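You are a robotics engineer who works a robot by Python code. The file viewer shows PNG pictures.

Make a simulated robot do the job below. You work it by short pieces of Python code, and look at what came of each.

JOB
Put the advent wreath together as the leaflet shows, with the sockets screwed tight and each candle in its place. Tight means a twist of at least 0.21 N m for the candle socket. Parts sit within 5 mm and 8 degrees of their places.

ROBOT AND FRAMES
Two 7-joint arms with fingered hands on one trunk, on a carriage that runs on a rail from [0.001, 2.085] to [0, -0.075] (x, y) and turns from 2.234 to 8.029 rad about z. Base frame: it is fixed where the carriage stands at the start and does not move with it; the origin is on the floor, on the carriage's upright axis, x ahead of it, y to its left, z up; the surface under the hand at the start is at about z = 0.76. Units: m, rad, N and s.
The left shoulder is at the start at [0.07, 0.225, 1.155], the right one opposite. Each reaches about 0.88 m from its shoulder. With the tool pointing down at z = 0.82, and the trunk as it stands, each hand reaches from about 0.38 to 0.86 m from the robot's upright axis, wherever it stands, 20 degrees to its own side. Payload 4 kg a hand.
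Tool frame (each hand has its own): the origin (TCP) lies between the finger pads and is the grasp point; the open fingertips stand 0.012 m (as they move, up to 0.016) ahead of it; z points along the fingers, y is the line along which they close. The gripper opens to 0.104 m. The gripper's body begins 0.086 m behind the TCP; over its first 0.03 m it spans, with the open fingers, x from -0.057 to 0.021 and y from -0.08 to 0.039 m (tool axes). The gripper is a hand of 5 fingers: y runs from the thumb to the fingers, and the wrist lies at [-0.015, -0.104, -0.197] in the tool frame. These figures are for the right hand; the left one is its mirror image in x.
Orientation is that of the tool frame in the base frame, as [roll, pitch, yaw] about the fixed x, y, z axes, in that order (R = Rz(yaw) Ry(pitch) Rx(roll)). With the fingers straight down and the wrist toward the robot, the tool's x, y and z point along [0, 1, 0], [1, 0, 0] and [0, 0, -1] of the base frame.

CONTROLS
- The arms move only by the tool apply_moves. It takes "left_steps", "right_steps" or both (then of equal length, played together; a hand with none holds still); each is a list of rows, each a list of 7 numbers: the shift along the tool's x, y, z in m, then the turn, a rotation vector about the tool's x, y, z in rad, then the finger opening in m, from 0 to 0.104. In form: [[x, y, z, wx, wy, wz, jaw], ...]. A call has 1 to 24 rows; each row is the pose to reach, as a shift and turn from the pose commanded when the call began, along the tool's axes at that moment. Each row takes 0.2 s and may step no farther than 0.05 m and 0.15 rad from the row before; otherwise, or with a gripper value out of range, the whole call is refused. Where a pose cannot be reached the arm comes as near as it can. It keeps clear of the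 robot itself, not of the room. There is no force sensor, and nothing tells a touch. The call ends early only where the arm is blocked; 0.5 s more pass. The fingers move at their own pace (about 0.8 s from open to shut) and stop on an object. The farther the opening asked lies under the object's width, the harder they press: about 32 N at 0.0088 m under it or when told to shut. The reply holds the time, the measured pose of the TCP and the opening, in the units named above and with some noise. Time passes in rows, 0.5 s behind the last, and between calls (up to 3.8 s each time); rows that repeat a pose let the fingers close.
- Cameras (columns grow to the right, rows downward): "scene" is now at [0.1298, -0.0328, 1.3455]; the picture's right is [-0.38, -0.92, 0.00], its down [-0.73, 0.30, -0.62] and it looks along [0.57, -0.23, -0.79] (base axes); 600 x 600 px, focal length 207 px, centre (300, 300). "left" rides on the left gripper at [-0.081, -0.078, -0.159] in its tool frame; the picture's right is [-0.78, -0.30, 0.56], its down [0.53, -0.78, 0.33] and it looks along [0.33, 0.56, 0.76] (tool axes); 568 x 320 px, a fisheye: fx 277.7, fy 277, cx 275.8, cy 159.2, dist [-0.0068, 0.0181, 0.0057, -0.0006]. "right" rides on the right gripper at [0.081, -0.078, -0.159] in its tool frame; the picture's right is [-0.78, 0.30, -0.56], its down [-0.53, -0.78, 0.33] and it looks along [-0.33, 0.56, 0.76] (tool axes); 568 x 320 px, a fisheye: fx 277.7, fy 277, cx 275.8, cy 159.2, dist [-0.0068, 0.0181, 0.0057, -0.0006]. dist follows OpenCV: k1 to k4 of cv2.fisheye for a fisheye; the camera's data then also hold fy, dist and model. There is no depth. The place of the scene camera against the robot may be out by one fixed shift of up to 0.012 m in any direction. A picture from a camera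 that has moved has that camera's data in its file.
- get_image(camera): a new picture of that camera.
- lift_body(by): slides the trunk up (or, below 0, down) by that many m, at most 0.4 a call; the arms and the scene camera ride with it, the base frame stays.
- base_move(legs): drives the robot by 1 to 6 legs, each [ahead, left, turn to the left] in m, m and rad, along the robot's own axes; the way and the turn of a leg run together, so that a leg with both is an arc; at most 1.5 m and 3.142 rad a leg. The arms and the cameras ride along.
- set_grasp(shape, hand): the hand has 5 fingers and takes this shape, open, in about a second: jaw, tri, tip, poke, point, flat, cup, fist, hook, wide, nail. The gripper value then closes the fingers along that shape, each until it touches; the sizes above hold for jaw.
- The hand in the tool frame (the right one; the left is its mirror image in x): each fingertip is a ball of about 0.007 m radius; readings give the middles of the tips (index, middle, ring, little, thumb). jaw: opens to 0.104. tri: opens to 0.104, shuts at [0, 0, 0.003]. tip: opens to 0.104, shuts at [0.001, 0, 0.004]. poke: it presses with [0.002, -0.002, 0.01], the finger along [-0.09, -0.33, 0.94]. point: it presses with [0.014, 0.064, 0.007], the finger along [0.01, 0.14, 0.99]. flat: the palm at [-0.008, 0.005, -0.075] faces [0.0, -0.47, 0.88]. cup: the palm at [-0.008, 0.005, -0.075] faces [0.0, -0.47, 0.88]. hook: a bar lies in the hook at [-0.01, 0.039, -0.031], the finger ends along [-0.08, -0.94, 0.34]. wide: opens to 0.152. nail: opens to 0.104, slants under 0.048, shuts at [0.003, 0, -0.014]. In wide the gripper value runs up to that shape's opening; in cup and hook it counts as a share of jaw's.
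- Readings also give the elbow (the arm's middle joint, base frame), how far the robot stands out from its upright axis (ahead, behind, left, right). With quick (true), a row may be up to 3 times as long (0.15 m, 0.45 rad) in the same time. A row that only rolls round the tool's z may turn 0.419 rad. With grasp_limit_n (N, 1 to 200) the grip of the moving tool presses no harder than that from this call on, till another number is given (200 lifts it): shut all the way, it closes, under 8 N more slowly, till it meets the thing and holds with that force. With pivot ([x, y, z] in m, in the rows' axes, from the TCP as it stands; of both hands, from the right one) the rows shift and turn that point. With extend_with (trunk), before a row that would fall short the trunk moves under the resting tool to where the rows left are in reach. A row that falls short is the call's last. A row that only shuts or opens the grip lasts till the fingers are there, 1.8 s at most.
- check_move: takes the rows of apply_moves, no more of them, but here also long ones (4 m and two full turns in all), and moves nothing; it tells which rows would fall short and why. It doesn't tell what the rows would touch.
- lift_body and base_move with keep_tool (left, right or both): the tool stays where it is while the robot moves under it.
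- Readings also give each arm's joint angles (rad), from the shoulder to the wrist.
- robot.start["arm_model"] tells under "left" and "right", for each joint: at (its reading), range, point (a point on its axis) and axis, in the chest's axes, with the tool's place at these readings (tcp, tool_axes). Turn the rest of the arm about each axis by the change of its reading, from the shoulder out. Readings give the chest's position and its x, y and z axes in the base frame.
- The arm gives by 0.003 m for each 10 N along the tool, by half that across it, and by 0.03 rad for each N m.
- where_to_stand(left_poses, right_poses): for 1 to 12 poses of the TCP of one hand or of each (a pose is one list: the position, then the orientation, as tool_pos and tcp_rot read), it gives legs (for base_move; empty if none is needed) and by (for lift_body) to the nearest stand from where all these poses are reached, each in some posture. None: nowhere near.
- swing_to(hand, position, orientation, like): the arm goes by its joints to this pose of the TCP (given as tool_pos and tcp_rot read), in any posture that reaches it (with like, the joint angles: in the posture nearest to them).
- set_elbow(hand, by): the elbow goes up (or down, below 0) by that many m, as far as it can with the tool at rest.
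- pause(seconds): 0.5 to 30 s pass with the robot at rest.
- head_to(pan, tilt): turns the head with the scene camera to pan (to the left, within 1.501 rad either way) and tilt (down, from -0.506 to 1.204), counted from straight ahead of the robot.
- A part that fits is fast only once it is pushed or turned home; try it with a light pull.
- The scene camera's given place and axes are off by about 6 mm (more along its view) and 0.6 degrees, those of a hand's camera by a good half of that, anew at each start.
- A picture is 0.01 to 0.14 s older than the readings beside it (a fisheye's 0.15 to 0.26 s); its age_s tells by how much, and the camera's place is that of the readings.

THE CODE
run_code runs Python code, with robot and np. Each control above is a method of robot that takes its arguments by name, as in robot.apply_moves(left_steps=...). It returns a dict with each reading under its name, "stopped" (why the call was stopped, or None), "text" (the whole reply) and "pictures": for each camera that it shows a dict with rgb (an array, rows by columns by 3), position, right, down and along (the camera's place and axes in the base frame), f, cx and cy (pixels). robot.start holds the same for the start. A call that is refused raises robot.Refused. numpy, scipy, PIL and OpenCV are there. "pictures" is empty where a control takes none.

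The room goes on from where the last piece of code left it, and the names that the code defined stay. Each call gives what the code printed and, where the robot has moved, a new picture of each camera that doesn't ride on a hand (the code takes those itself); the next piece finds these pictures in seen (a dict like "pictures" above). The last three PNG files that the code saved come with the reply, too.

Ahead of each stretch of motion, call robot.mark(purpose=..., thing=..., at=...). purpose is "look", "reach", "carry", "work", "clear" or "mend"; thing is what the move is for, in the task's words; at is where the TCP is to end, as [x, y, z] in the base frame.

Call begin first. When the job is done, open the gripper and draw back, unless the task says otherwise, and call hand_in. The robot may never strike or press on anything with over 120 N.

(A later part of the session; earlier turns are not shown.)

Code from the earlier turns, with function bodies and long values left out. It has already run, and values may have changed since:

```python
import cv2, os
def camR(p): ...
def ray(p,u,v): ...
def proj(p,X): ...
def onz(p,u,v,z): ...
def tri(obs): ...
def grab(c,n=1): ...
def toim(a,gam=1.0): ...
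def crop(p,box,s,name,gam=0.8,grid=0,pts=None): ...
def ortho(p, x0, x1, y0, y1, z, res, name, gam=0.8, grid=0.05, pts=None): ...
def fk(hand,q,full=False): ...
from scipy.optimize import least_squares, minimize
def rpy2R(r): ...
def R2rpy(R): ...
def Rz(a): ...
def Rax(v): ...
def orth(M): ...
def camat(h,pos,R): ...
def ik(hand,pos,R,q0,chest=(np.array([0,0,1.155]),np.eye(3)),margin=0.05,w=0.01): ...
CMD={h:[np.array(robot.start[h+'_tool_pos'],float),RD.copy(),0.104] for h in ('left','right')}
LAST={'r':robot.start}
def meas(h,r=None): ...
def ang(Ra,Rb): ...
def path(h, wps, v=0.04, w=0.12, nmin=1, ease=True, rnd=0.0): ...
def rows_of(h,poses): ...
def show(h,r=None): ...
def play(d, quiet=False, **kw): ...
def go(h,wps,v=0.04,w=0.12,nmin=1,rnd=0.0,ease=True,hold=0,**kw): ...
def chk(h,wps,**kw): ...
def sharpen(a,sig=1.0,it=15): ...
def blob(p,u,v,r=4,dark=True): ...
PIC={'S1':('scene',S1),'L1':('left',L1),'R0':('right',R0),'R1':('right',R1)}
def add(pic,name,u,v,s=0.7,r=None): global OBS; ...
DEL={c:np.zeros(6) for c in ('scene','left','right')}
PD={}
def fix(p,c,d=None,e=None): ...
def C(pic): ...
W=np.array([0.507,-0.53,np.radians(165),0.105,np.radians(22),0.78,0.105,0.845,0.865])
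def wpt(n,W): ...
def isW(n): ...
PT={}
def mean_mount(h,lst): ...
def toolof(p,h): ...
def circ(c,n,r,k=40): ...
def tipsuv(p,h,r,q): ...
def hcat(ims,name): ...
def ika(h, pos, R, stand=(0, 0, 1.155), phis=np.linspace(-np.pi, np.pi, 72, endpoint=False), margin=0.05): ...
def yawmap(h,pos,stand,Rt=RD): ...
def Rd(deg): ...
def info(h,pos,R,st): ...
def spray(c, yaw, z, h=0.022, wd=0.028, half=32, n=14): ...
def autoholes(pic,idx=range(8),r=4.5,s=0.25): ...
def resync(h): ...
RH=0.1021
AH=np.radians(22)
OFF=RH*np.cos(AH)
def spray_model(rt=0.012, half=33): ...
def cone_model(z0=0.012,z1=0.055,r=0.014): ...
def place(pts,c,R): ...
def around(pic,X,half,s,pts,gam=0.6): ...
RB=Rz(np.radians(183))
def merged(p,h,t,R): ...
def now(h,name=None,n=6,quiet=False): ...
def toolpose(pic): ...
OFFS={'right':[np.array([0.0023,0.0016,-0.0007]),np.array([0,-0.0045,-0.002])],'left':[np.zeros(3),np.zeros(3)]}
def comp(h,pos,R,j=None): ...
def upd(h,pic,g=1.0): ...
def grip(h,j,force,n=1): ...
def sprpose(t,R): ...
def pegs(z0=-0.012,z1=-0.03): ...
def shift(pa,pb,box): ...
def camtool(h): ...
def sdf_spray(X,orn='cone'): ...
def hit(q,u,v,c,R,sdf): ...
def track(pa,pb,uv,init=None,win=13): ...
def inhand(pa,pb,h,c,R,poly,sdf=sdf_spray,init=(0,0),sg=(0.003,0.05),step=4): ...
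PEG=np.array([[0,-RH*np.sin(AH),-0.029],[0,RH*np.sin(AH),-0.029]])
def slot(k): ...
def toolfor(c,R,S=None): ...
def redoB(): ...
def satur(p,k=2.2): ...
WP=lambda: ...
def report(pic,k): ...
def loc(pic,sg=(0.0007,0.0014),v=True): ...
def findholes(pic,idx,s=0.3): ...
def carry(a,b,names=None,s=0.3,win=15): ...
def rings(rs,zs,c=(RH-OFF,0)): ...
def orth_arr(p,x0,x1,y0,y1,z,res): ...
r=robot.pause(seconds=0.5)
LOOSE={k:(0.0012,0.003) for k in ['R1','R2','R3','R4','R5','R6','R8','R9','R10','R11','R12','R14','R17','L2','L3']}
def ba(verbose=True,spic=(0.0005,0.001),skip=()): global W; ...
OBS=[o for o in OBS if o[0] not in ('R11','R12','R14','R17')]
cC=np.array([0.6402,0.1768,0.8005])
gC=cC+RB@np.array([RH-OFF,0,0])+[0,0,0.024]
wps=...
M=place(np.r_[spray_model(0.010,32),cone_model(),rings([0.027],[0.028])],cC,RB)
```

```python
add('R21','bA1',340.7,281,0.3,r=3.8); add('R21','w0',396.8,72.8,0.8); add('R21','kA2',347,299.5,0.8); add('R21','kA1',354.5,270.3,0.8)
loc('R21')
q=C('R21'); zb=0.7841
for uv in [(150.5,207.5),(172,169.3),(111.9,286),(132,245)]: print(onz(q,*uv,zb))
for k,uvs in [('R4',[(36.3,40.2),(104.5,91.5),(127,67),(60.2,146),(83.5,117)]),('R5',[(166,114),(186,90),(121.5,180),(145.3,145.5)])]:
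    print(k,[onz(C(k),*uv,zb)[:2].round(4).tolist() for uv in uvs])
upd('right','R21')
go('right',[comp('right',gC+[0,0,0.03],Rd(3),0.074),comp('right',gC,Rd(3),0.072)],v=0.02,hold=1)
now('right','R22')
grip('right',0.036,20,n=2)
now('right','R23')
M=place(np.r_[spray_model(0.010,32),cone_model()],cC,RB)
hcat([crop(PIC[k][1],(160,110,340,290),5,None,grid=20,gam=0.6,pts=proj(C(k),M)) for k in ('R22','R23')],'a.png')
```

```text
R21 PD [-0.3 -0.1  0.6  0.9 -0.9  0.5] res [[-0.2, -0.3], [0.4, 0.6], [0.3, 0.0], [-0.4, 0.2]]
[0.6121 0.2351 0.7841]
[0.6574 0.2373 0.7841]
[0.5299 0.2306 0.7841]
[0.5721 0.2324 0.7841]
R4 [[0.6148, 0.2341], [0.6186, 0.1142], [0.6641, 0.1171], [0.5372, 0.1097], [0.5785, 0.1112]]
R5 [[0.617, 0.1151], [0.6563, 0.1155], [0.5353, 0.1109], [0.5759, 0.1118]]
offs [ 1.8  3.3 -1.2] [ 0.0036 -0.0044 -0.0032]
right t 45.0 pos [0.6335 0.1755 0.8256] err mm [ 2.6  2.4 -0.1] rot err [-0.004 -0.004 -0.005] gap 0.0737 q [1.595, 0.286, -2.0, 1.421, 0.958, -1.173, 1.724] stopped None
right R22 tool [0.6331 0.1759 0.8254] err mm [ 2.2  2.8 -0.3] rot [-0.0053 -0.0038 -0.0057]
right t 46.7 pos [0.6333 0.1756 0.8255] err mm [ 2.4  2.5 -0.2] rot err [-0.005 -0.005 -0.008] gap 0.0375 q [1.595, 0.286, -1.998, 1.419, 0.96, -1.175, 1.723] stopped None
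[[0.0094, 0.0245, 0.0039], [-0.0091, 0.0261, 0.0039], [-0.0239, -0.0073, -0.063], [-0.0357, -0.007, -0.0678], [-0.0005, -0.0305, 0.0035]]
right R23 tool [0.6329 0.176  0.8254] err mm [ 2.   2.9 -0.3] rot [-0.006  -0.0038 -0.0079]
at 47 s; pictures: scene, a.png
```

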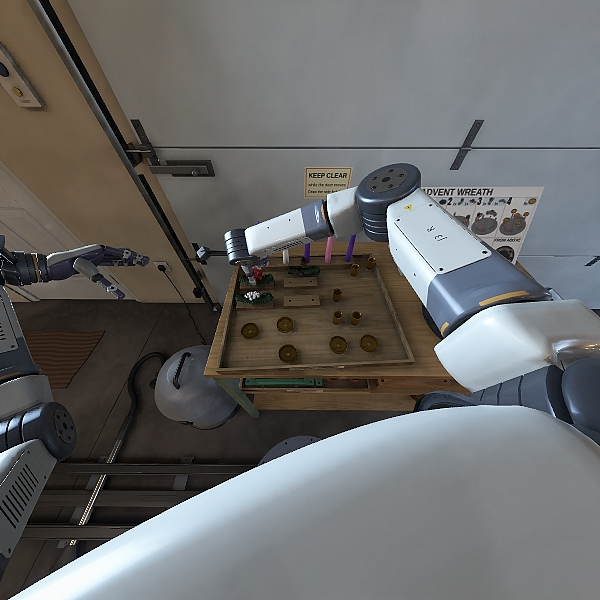

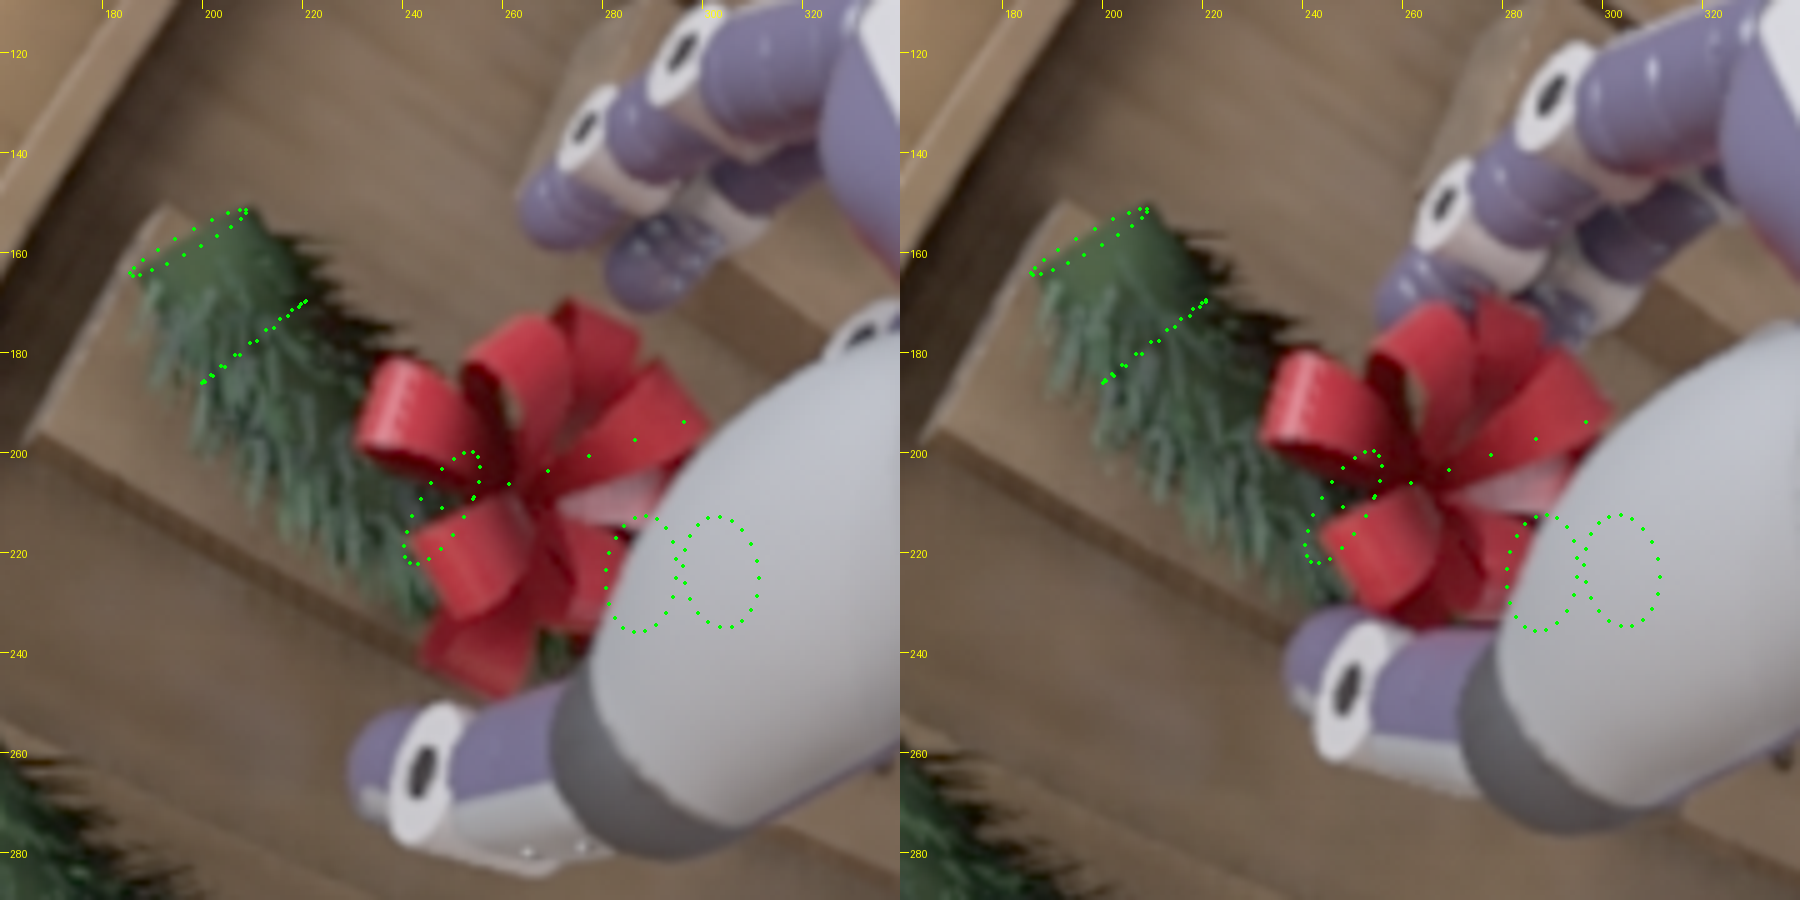

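```python
grip('right',0.0,20,n=1)
robot.mark(purpose='carry',thing='bow spray',at=(slot(1)[0]+[0,0,0.024]).tolist())
p0=CMD['right'][0]
go('right',[(p0+[0,0,0.05],None,None)],v=0.015,hold=1)
print(LAST['r']['right_fingertips'])
now('right','R24'); now('left','L5',quiet=True); PIC['S9']=('scene',grab('scene',10))
t22,R22_=toolpose('R22')
cC=np.array([0.6385,0.1758,0.8005])
c0=R22_.T@(cC-t22); Rs0=R22_.T@RB
t,R=toolpose('R24')
M=place(np.r_[spray_model(0.010,32),pegs(-0.011,-0.029)],t+R@c0,R@Rs0)
hcat([crop(PIC['R22'][1],(160,110,340,290),5,None,grid=20,gam=0.6),crop(PIC['R24'][1],(160,110,340,290),5,None,grid=20,gam=0.6,pts=proj(C('R24'),M))],'a.png')
c=t+R@c0
hcat([around('L5',c-[0,0,0.02],45,10,M[-8:]),around('S9',c-[0,0,0.02],30,14,M[-8:])],'b.png')
```

```text
right t 47.4 pos [0.6336 0.1755 0.8256] err mm [ 2.7  2.4 -0.1] rot err [-0.005 -0.007 -0.01 ] gap 0.0353 q [1.595, 0.286, -2.0, 1.419, 0.958, -1.175, 1.724] stopped None
[[0.0092, 0.023, 0.004], [-0.0091, 0.0261, 0.0039], [-0.0255, -0.0048, -0.0654], [-0.0371, -0.0058, -0.0699], [0.0008, -0.0302, 0.0035]]
right t 48.9 pos [0.6317 0.177  0.878 ] err mm [0.8 3.9 2.3] rot err [-0.005 -0.004 -0.005] gap 0.0344 q [1.667, 0.316, -1.943, 1.47, 1.018, -1.239, 1.67] stopped None
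[[0.0092, 0.023, 0.004], [-0.0081, 0.0261, 0.0052], [-0.0255, -0.0048, -0.0654], [-0.0371, -0.0058, -0.0699], [-0.0001, -0.0306, 0.0035]]
right R24 tool [0.632  0.1769 0.8772] err mm [1.1 3.8 1.5] rot [-0.0046 -0.0049 -0.0055]
at 49 s; pictures: scene, a.png, b.png
```

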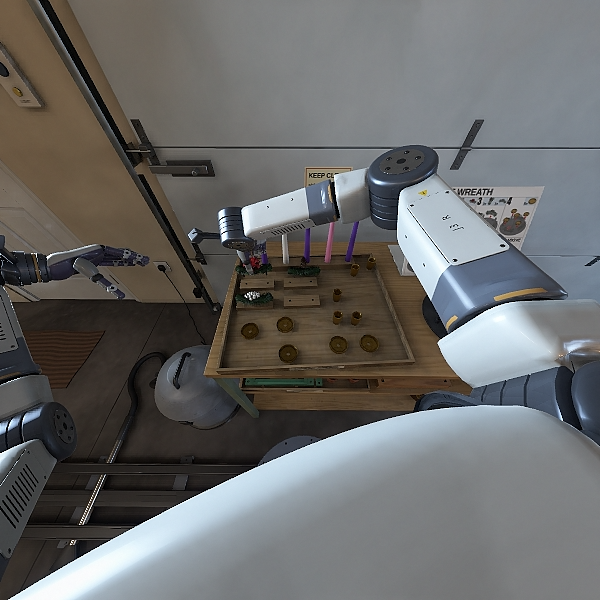

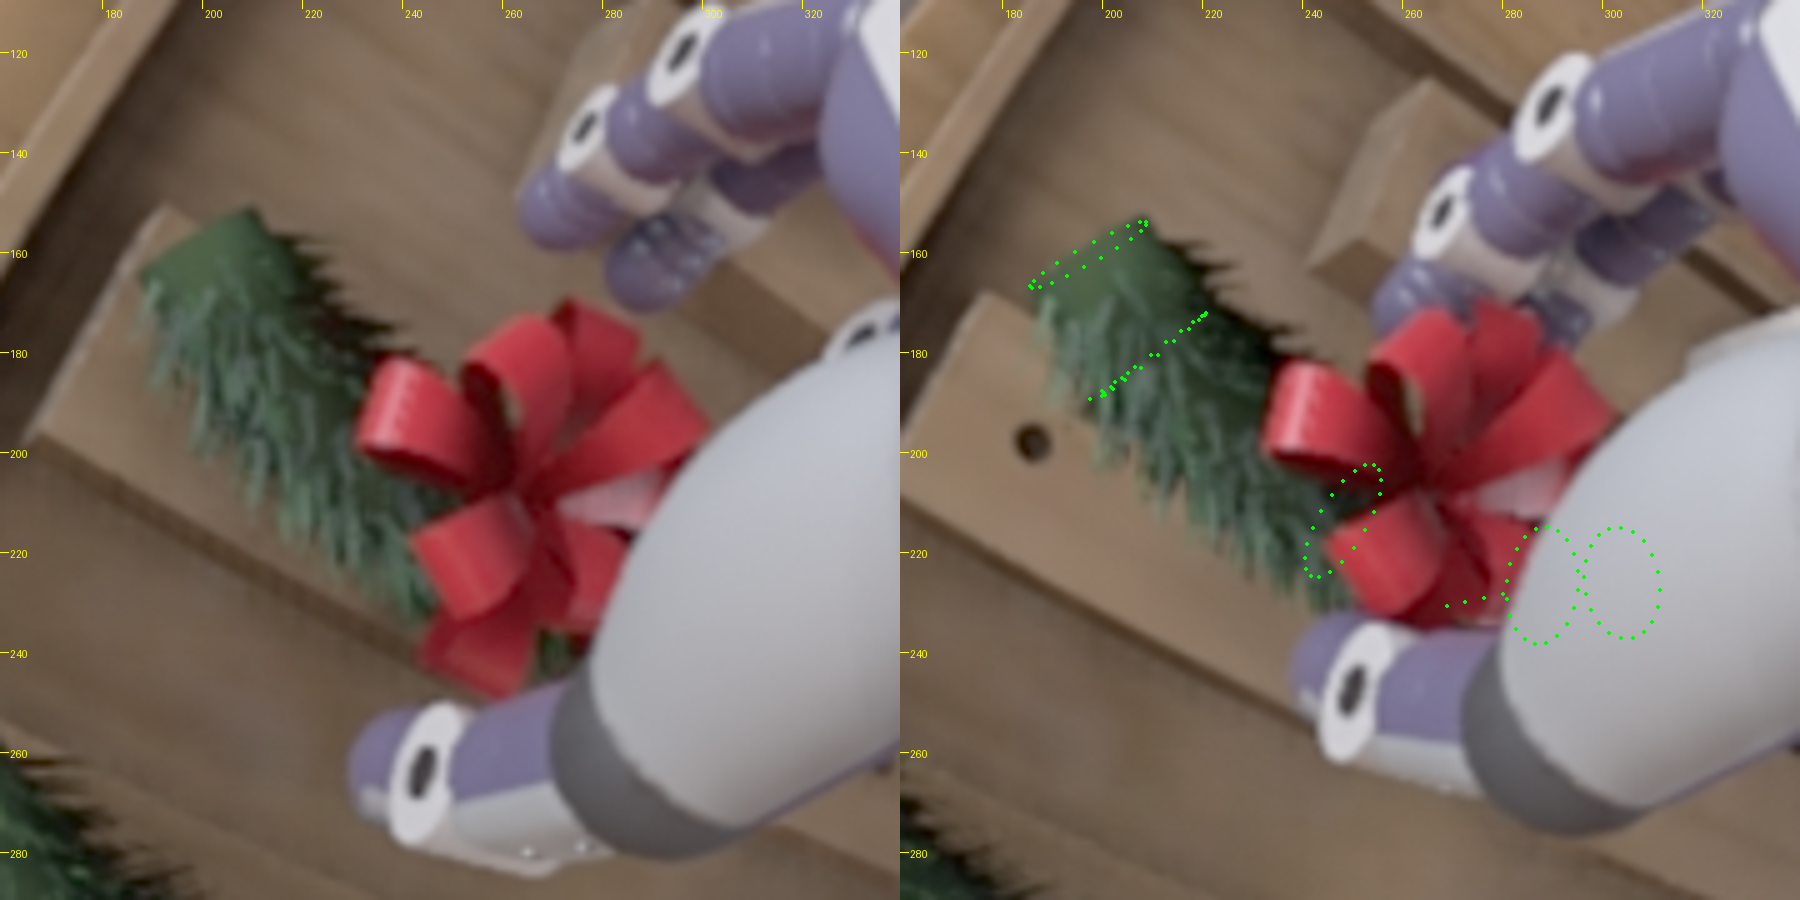

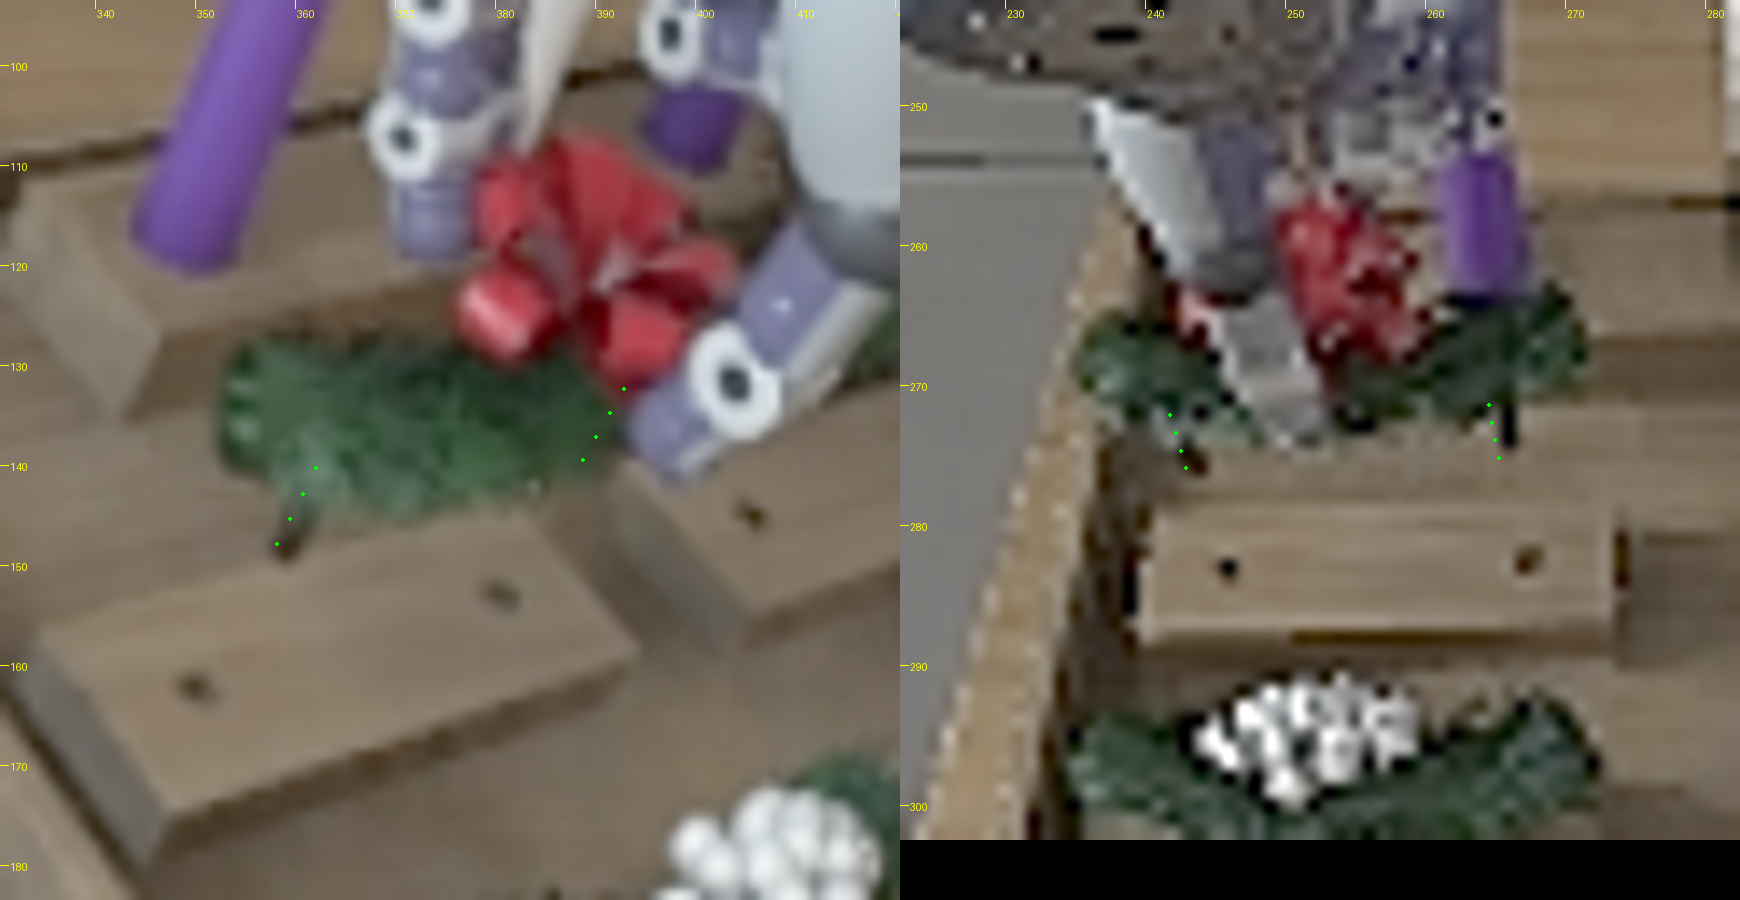

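```python
add('R24','bC0',186,198,0.25,r=5.5); add('L5','bC0',349.8,162.2,0.4,r=3.2); add('L5','bC1',380.3,152.9,0.4,r=3.2); add('L5','bA0',405.3,144.8,0.4,r=3)
add('S9','bC0',245.9,283,0.4); add('S9','bC1',267.2,282.4,0.4)
add('R24','kC0',175.7,167.8,0.7); add('R22','kC0',192,150.3,0.7); add('R21','kC0',172,169.3,0.7); add('L5','kC0',334,156.8,0.7)
add('R22','kC3',167.5,195.3,0.7); add('R21','kC3',151.3,206.8,0.7); add('L5','kC3',347,175.2,0.7); add('R4','kC3',36.8,40,0.8)
ba(1); print(PT['bC0'],PT['bC1'],PT['bC0']-PT['bC1'])
def sdf_bow(X):
    return np.minimum(sdf_spray(X,None),np.linalg.norm((X-[RH-OFF,0,0.024])/[0.024,0.024,0.016],axis=-1)*0.016-0.016)
def inhand(pa,pb,h,c,R,poly,sdf=sdf_spray,init=(0,0),sg=(0.003,0.05),step=4,extra=None):
    q=camtool(h); m=np.zeros((320,568),np.uint8); cv2.fillPoly(m,[np.array(poly)],1); uv=[];X=[]
    for v in range(0,320,step):
        for u in range(0,568,step):
            if m[v,u]:
                x=hit(q,u,v,c,R,sdf)
                if x is not None: uv.append((u,v));X.append(x)
    uv=np.array(uv,float);X=np.array(X); o,ok,er=track(pa,pb,uv,uv+init); ok&=er<np.percentile(er[ok],80)
    X=X[ok];o=o[ok]
    def f(x):
        cc,RR=c+x[:3],Rax(x[3:])@R
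        r=[((proj(q,place(X,cc,RR))-o)/1.2).ravel(),x[:3]/sg[0],x[3:]/sg[1]]
        if extra: r.append(extra(cc,RR))
        return np.concatenate(r)
    s=least_squares(f,np.zeros(6),loss='soft_l1',x_scale=0.001); sd=np.sqrt(np.diag(np.linalg.inv(s.jac.T@s.jac)))
    print('n',len(X),'rms px',(np.std(s.fun[:2*len(X)])*1.2).round(2),'dt mm',(s.x[:3]*1000).round(1),'drot deg',np.degrees(s.x[3:]).round(1),'sd',(sd[:3]*1000).round(1),np.degrees(sd[3:]).round(1),'extra',s.fun[2*len(X)+6:].round(1))
    return c+s.x[:3],Rax(s.x[3:])@R
def pegobs(t,R,lst):
    def ex(c,Rs):
        pg=place(PEG,t+R@c,R@Rs)
        return np.concatenate([(proj(C(k),pg[i])-[u,v])/s for k,i,u,v,s in lst])
    return ex
dAB=PT['bA1']-PT['bA0']
cC=np.r_[PT['bC0'][:2]+dAB[:2]/2,PT['bC0'][2]+0.0165]; print(cC)
t22,R22_=toolpose('R22'); c0=R22_.T@(cC-t22); Rs0=R22_.T@RB
polyC=[(194,165),(208,157),(226,183),(240,184),(262,176),(282,172),(292,192),(280,215),(272,228),(250,226),(222,216),(200,190)]
c1,Rs1=inhand(PIC['R22'][1],PIC['R24'][1],'right',c0,Rs0,polyC,sdf=sdf_bow,init=(1,0)); print(place(PEG,c0,Rs0),place(PEG,c1,Rs1))
t,R=toolpose('R24')
ex=pegobs(t,R,[('L5',0,359,148.6,0.6),('S9',0,243.7,275.6,0.7),('S9',1,266,274.3,0.7)])
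print(ex(c1,Rs1))
c1,Rs1=inhand(PIC['R22'][1],PIC['R24'][1],'right',c0,Rs0,polyC,sdf=sdf_bow,init=(1,0),extra=ex); print(place(PEG,c1,Rs1))
SPR={'c':c1,'R':Rs1}
```

```text
cost 55.7 nobs 207
scene [  0.6   4.8   6.6  -2.8  -9.7 -13.4] sd [2.7 2.6 1.6 3.5 3.1 1.6]
left [ 0.7  3.9  3.7 -3.6  4.5  5.1] sd [1.3 1.6 1.5 2.9 2.5 2.2]
right [ 4.5  1.8 -1.4 -5.2  4.1 -5. ] sd [0.8 0.9 1.1 1.4 1.4 1.1]
W [ 0.5039 -0.5174  2.9008  0.102   0.3846  0.7832  0.1017  0.8427  0.8638] deg [166.2034  22.0341] sd [0.6 0.6 1.6 0.2 0.6 1.5 0.3 1.4 1.4]
big []
[0.6371 0.2135 0.7834] [0.6404 0.1368 0.7845] [-0.0032  0.0767 -0.0011]
[0.6391 0.1753 0.7999]
n 134 rms px 0.37 dt mm [-0.4  0.8 -0.2] drot deg [ 0.6 -0.4 -2.9] sd [0.3 0.6 0.9] [0.6 0.6 0.5] extra []
[[ 0.0374  0.0058  0.0542]
 [-0.039   0.006   0.0548]] [[ 0.0368  0.0044  0.0542]
 [-0.0396  0.0084  0.0544]]
[-0.1469 -1.2309 -0.2993  0.4997 -0.2438  0.0178]
n 134 rms px 0.37 dt mm [-0.5  0.8 -0.1] drot deg [ 0.7 -0.4 -2.8] sd [0.3 0.5 0.8] [0.5 0.5 0.4] extra [-0.1 -1.1 -0.3  0.5 -0.2  0.1]
[[ 0.0367  0.0043  0.0543]
 [-0.0397  0.0083  0.0545]]
at 49 s; pictures: none, as the robot has not moved
```

```python
tg,Rg=toolfor(*slot(1)); print(tg,np.degrees(R2rpy(Rg)))
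OFFS['right']=[np.array([0.001,0.0025,0.0]),np.array([0.0,-0.003,-0.004])]
wps=[comp('right',(0.61,0.14,0.925),Rd(2)),comp('right',(0.43,-0.45,0.935),Rd(-12)),comp('right',tg+[0,0,0.09],Rg),comp('right',tg+[0,0,0.03],Rg)]
chk('right',wps,rnd=1.0)
go('right',wps,rnd=1.0,hold=1)
now('right','R25')
crop(PIC['R25'][1],(130,0,450,290),5,'a.png',grid=20,gam=0.55,pts=proj(C('R25'),WP()))
```

```text
[ 0.4058 -0.4913  0.8251] [179.3318   0.1255  73.2386]
every row is in reach
right fingertips at the last pose, as now bent (base frame): [[0.429, -0.488, 0.853], [0.427, -0.505, 0.852], [0.391, -0.512, 0.921], [0.387, -0.523, 0.926], [0.375, -0.481, 0.853]]
right t 53.8 pos [ 0.4041 -0.4898  0.8555] err mm [-0.7  4.   0.4] rot err [-0.004 -0.004 -0.005] gap 0.0342 q [1.74, 2.532, -1.939, 2.18, 0.997, -0.833, 0.497] stopped None
right R25 tool [ 0.4036 -0.4897  0.8554] err mm [-1.2  4.1  0.4] rot [-0.0032 -0.0026 -0.005 ]
at 54 s; pictures: scene, a.png
```

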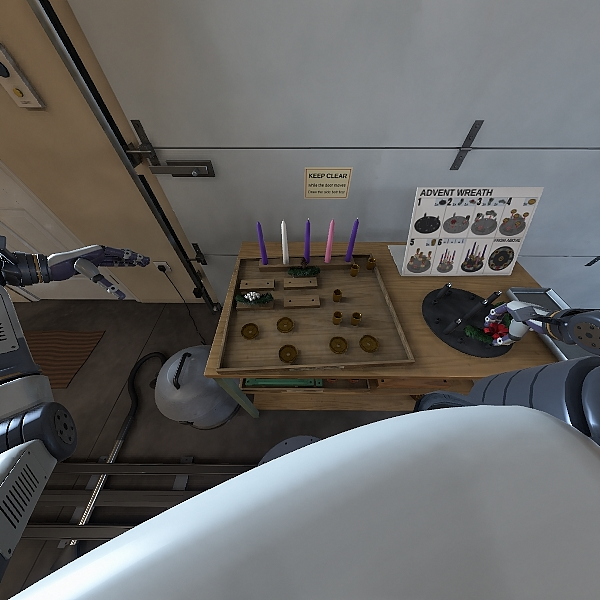

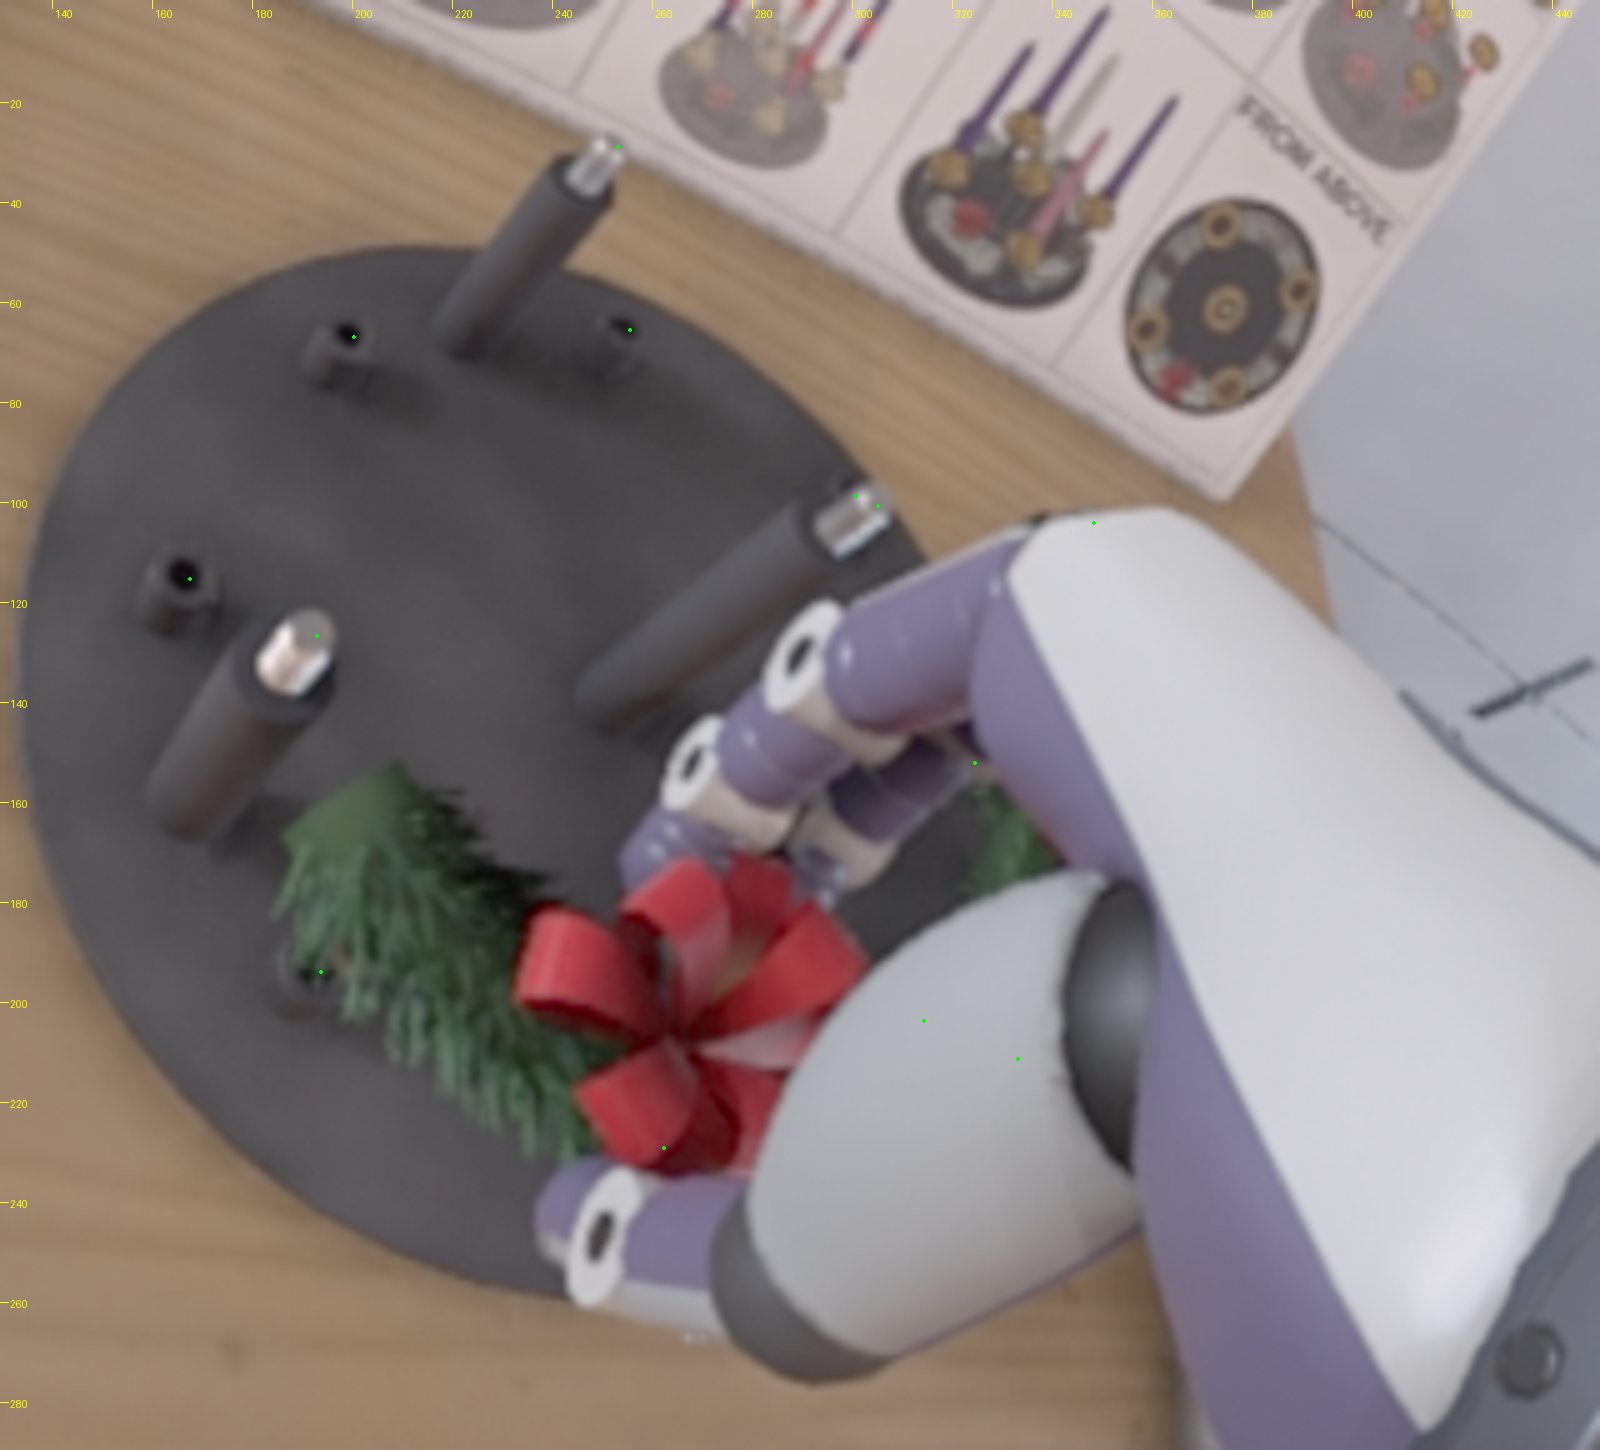

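```python
for n,uv,r_ in [('h1',(166.3,114.3),5),('h0',(199,66.3),3.8),('h7',(254,64.8),3.2)]: add('R25',n,*uv,0.3,r=r_)
add('R25','p1',192,125.5,0.4); add('R25','p0',252,28.3,0.7); add('R25','pc',304,99.5,0.7); add('R25','lf2',375,100,0.7)
ba(1)
c2,Rs2=inhand(PIC['R24'][1],PIC['R25'][1],'right',c1,Rs1,polyC,sdf=sdf_bow,sg=(0.001,0.02))
SPR={'c':c2,'R':Rs2}
report('R25',1); upd('right','R25')
pg=np.concatenate([circ(SPR['c']+SPR['R']@np.array([0,-RH*np.sin(AH),z]),SPR['R'][:,2],0.0025,16) for z in (-0.029,)])
crop(satur(PIC['R25'][1]),(180,170,220,210),20,'a.png',grid=5,gam=0.55,pts=np.r_[proj(camtool('right'),pg),[proj(C('R25'),wpt('h2',W))]])
```

```text
cost 58.9 nobs 214
scene [  0.7   4.5   7.4  -2.7  -9.8 -13.4] sd [2.6 2.6 1.5 3.5 3.1 1.5]
left [ 1.   3.7  4.2 -3.4  4.5  5.1] sd [1.3 1.5 1.4 2.8 2.5 2.2]
right [ 4.7  2.  -0.8 -4.9  4.2 -4.7] sd [0.8 0.8 1.  1.3 1.4 1.1]
W [ 0.5044 -0.5173  2.901   0.102   0.3846  0.7831  0.1017  0.8425  0.8636] deg [166.216   22.0354] sd [0.4 0.4 1.5 0.2 0.6 1.5 0.3 1.4 1.4]
big []
n 96 rms px 0.45 dt mm [-0.1  0.4 -0.2] drot deg [-0.6  0.2  0.3] sd [0.3 0.5 0.8] [0.6 0.5 0.5] extra []
peg - hole (mm) [[-2.1, 0.6, 18.4], [-2.7, 0.8, 18.4]] tilt [-0.0103  0.0032  0.9999]
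offs [-1.5  3.7  0.5] [-0.0036 -0.0029 -0.0058]
at 54 s; pictures: a.png
```

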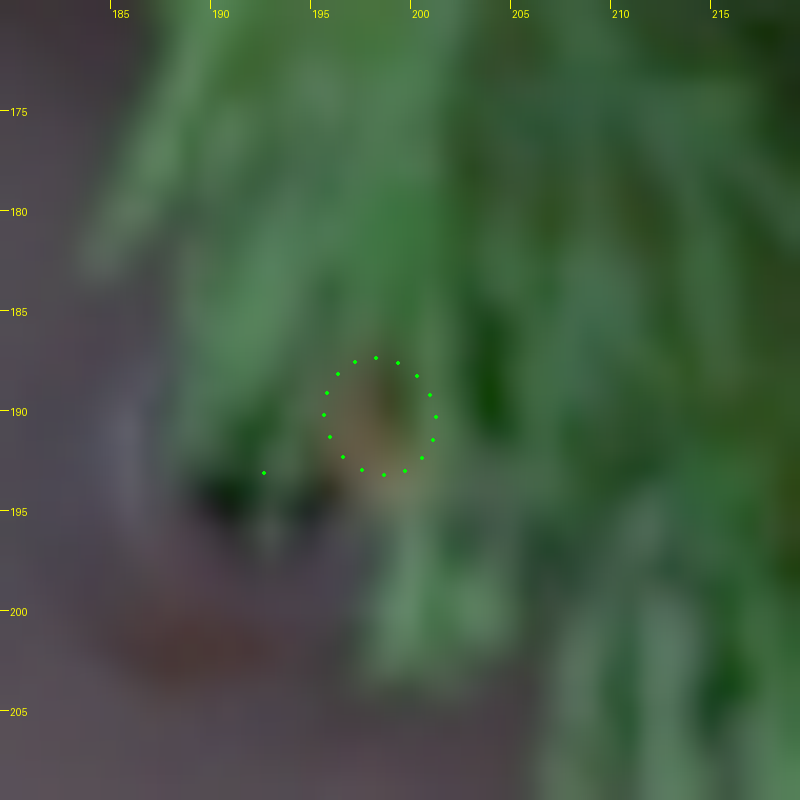

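```python
SPR['c']=SPR['c']+[-0.0003,-0.0007,0]
tg,Rg=toolfor(*slot(1))
go('right',[comp('right',tg+[0,0,0.021],Rg),comp('right',tg+[0,0,0.014],Rg)],v=0.005,ease=False,hold=1)
now('right','R26'); carry('R25','R26'); loc('R26'); report('R26',1); upd('right','R26')
```

```text
right t 55.2 pos [ 0.4074 -0.491   0.8391] err mm [-1.1  3.6  0.9] rot err [-0.004 -0.004 -0.003] gap 0.0339 q [1.637, 2.464, -1.99, 2.145, 0.944, -0.709, 0.6] stopped None
right R26 tool [ 0.4075 -0.4909  0.8392] err mm [-1.   3.8  1. ] rot [-0.0037 -0.0037 -0.0032]
R26 PD [ 0.2 -0.5 -0.4  1.1  0.8  0.3] res [[0.1, -0.1], [0.2, 0.0], [0.0, -0.2], [-0.3, 0.1], [0.2, -0.2]]
peg - hole (mm) [[1.0, 0.2, 2.6], [1.2, 0.2, 2.6]] tilt [-0.0021  0.0006  1.    ]
offs [-0.5  3.9  1.7] [-0.0042 -0.005  -0.0031]
at 55 s; pictures: scene
```

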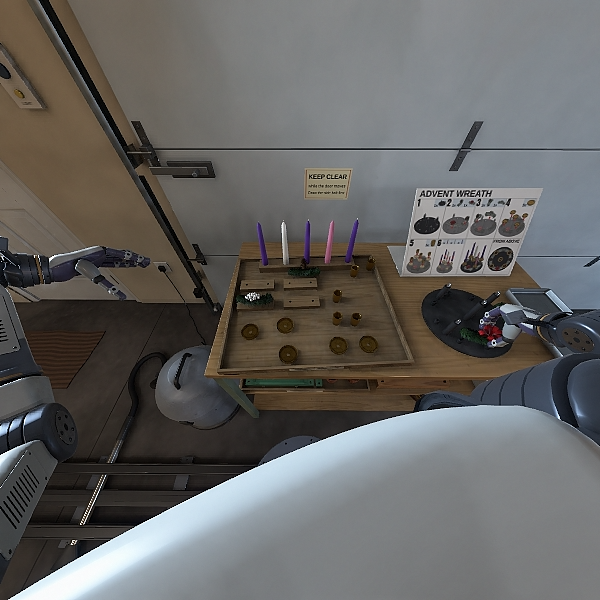

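```python
OFFS['right'][0]=np.array([-0.0009,0.0038,0.001])
go('right',[comp('right',tg+[0,0,0.007],Rg)],v=0.0035,ease=False,hold=1)
now('right','R27'); carry('R26','R27'); loc('R27'); report('R27',1)
BOXC=[(192,168,212,190),(210,190,232,212),(232,180,256,204),(244,208,268,230)]
for box in BOXC: print(shift(PIC['R26'][1],PIC['R27'][1],box))
```

```text
right t 56.2 pos [ 0.4083 -0.4914  0.8327] err mm [0.3 3.4 1.9] rot err [-0.005 -0.006 -0.   ] gap 0.0339 q [1.545, 2.433, -1.983, 2.143, 0.92, -0.641, 0.681] stopped None
right R27 tool [ 0.4079 -0.491   0.8324] err mm [-0.   3.8  1.7] rot [-0.0043 -0.0065 -0.0015]
R27 PD [ 0.4  0.2 -1.1  0.5  1.2 -0.6] res [[-0.0, -0.0], [0.1, 0.3], [-0.0, -0.2], [-0.3, 0.3], [0.6, -0.6]]
peg - hole (mm) [[0.4, -0.1, -3.7], [0.5, -0.2, -3.7]] tilt [-0.002   0.0013  1.    ]
[0.03 0.1  0.88]
[-0.07 -0.05  0.9 ]
[ 0.01 -0.03  1.  ]
[-0.01 -0.04  0.98]
at 56 s; pictures: scene
```

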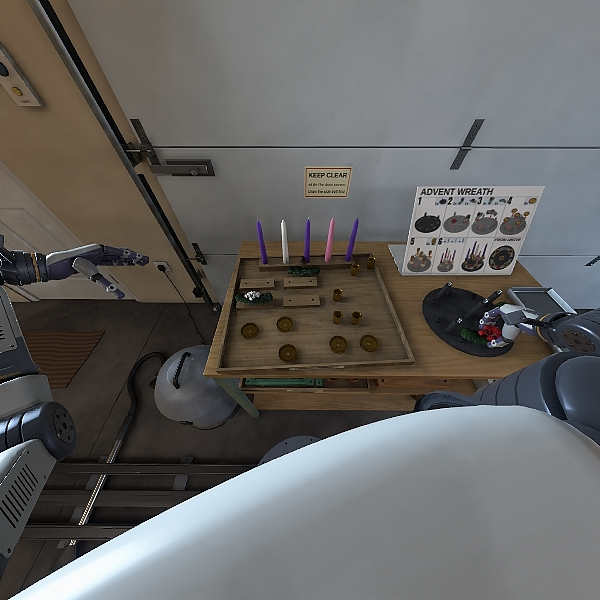

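```python
robot.mark(purpose='work',thing='bow spray, pressed home',at=tg.tolist())
go('right',[comp('right',tg+[0,0,-0.0065],Rg)],v=0.0035,ease=False,hold=1)
now('right','R28'); carry('R27','R28'); loc('R28'); report('R28',1)
for box in BOXC: print(shift(PIC['R26'][1],PIC['R28'][1],box))
```

```text
right t 57.4 pos [ 0.408  -0.4908  0.8244] err mm [0.  4.  7.1] rot err [-0.008 -0.012 -0.003] gap 0.0345 q [1.532, 2.405, -2.035, 2.122, 0.843, -0.588, 0.752] stopped None
right R28 tool [ 0.4074 -0.4906  0.8236] err mm [-0.6  4.2  6.3] rot [-0.008  -0.0117 -0.0023]
R28 PD [ 0.1  0.4 -0.4  0.7  0.1 -1. ] res [[-0.2, -0.2], [0.1, 0.5], [-0.1, -0.4], [0.1, 0.4], [0.2, -0.4]]
peg - hole (mm) [[0.3, 0.2, -13.4], [0.4, 0.2, -13.2]] tilt [-0.0068  0.0043  1.    ]
[0.36 1.05 0.72]
[0.36 0.35 0.73]
[0.49 0.43 0.94]
[0.51 0.43 0.9 ]
at 57 s; pictures: scene
```

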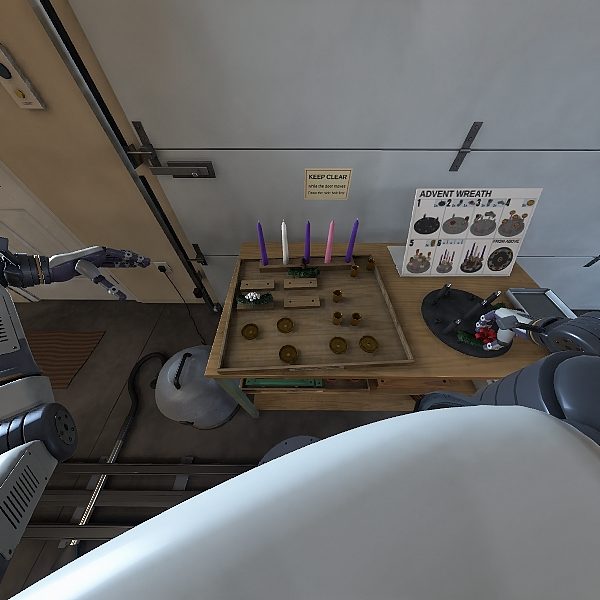

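```python
robot.mark(purpose='clear',thing='bow spray',at=(tg+[0,0,0.10]).tolist())
p0=CMD['right'][0].copy()
play({'right':[(p0+[0,0,0.004],CMD['right'][1],0.03),(p0+[0,0,0.005],CMD['right'][1],0.055),(p0+[0,0,0.007],CMD['right'][1],0.066)]+[(p0+[0,0,z],CMD['right'][1],0.07) for z in (0.015,0.035,0.06,0.085,0.10,0.105,0.105)]})
now('right','R29'); findholes('R29',[0,1,7]); loc('R29')
M=place(np.r_[spray_model(0.010,32),cone_model()],*slot(1))
PIC['S10']=('scene',grab('scene',12))
hcat([around('R29',slot(1)[0],70,6,M),around('S10',slot(1)[0],35,12,M)],'a.png')
a33=np.radians(32.5)
KP={'eL':np.array([RH*np.cos(a33)-OFF,-RH*np.sin(a33),0]),'eR':np.array([RH*np.cos(a33)-OFF,RH*np.sin(a33),0]),'tip':np.array([RH-OFF,0,0.051]),'base':np.array([RH-OFF,0,0.016]),
    'pL':np.array([0,-RH*np.sin(AH),-0.024]),'pR':np.array([0,RH*np.sin(AH),-0.024])}
fo=[('R4','tip',231,70,2),('L2','tip',327.5,137,2),('L3','tip',412,104,2),('L1','tip',376,155,2),('R5','tip',304,96,2),
('R4','base',217,92,2),('L1','base',385.5,171,2),('L2','base',329,155,2),
('R4','eL',175,75,1.5),('R5','eL',241,95,1.5),('L1','eL',359.5,191,1.5),('L2','eL',305.5,177.5,1.5),('L3','eL',392.5,126,1),
('R4','eR',246,124.5,1.5),('L1','eR',416,150.5,1.5),
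('R4','pL',176,97,1),('L1','pL',378,199.5,1),('L3','pL',400.5,135.5,1),('R5','pL',242,119,1),('R4','pR',224,129,1),('L1','pR',417,171.5,1)]
RA0=Rax([0,np.radians(38),0])@RB
def fA(x): return np.concatenate([(proj(C(k),x[:3]+Rax(x[3:])@RA0@KP[n])-[u,v])/s for k,n,u,v,s in fo])
s=least_squares(fA,np.r_[0.69,0.008,0.79,0,0,0],x_scale=0.01,loss='soft_l1'); cA=s.x[:3]; RA=Rax(s.x[3:])@RA0
print(cA,RA,np.degrees(np.arccos(RA[2,2])),s.fun.round(1))
M=place(np.r_[spray_model(0.010,32),cone_model(),pegs(-0.011,-0.029)],cA,RA)
hcat([around('R4',cA+[0.01,0,0.01],55,8,M),around('L2',cA+[0.01,0,0.01],36,12,M)],'b.png')
hcat([around('L1',cA+[0.01,0,0.01],44,10,M),around('L3',cA+[0.01,0,0.01],27,16,M)],'c.png')
print({n:(cA+RA@v).round(4).tolist() for n,v in KP.items()}, place(PEG,cA,RA))
```

```text
right t 59.6 pos [ 0.4079 -0.4902  0.9255] err mm [-0.1  4.6  3.2] rot err [-0.004 -0.006  0.001] gap 0.0684 q [1.297, 2.487, -1.658, 2.217, 1.213, -0.66, 0.611] stopped None
right R29 tool [ 0.4077 -0.4899  0.9243] err mm [-0.3  4.9  2. ] rot [-0.0038 -0.006   0.    ]
R29 PD [ 0.2  1.  -0.1 -0.6  0.3 -0.7] res [[-0.1, 0.2], [-0.0, 0.3], [0.1, -0.3]]
[0.6905 0.006  0.7966] [[-0.8541  0.0484  0.5178]
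 [-0.0384 -0.9988  0.03  ]
 [ 0.5186  0.0058  0.855 ]] 31.241618581025513 [ 1.2 -0.5  0.2 -1.2  0.9 -1.1 -0.1 -0.   2.2 -1.2 -0.4 -0.1  0.8 -0.   1.3 -0.3  1.  -0.6  1.  -0.4  0.3  0.6 -0.4  0.5 -0.2  0.8 -0.3 -1.5  0.1  1.  -0.5
  0.9 -1.  -1.3 -0.7  1.5 -1.   1.1  0.   2.  -1.  -0.6]
{'eL': [0.6952, 0.0611, 0.7919], 'eR': [0.7005, -0.0485, 0.7925], 'tip': [0.7106, 0.0072, 0.8441], 'base': [0.6924, 0.0062, 0.8142], 'pL': [0.6762, 0.0434, 0.7759], 'pR': [0.6799, -0.033, 0.7763]} [[ 0.6736  0.0433  0.7716]
 [ 0.6773 -0.0331  0.772 ]]
at 60 s; pictures: scene, a.png, b.png, c.png
```

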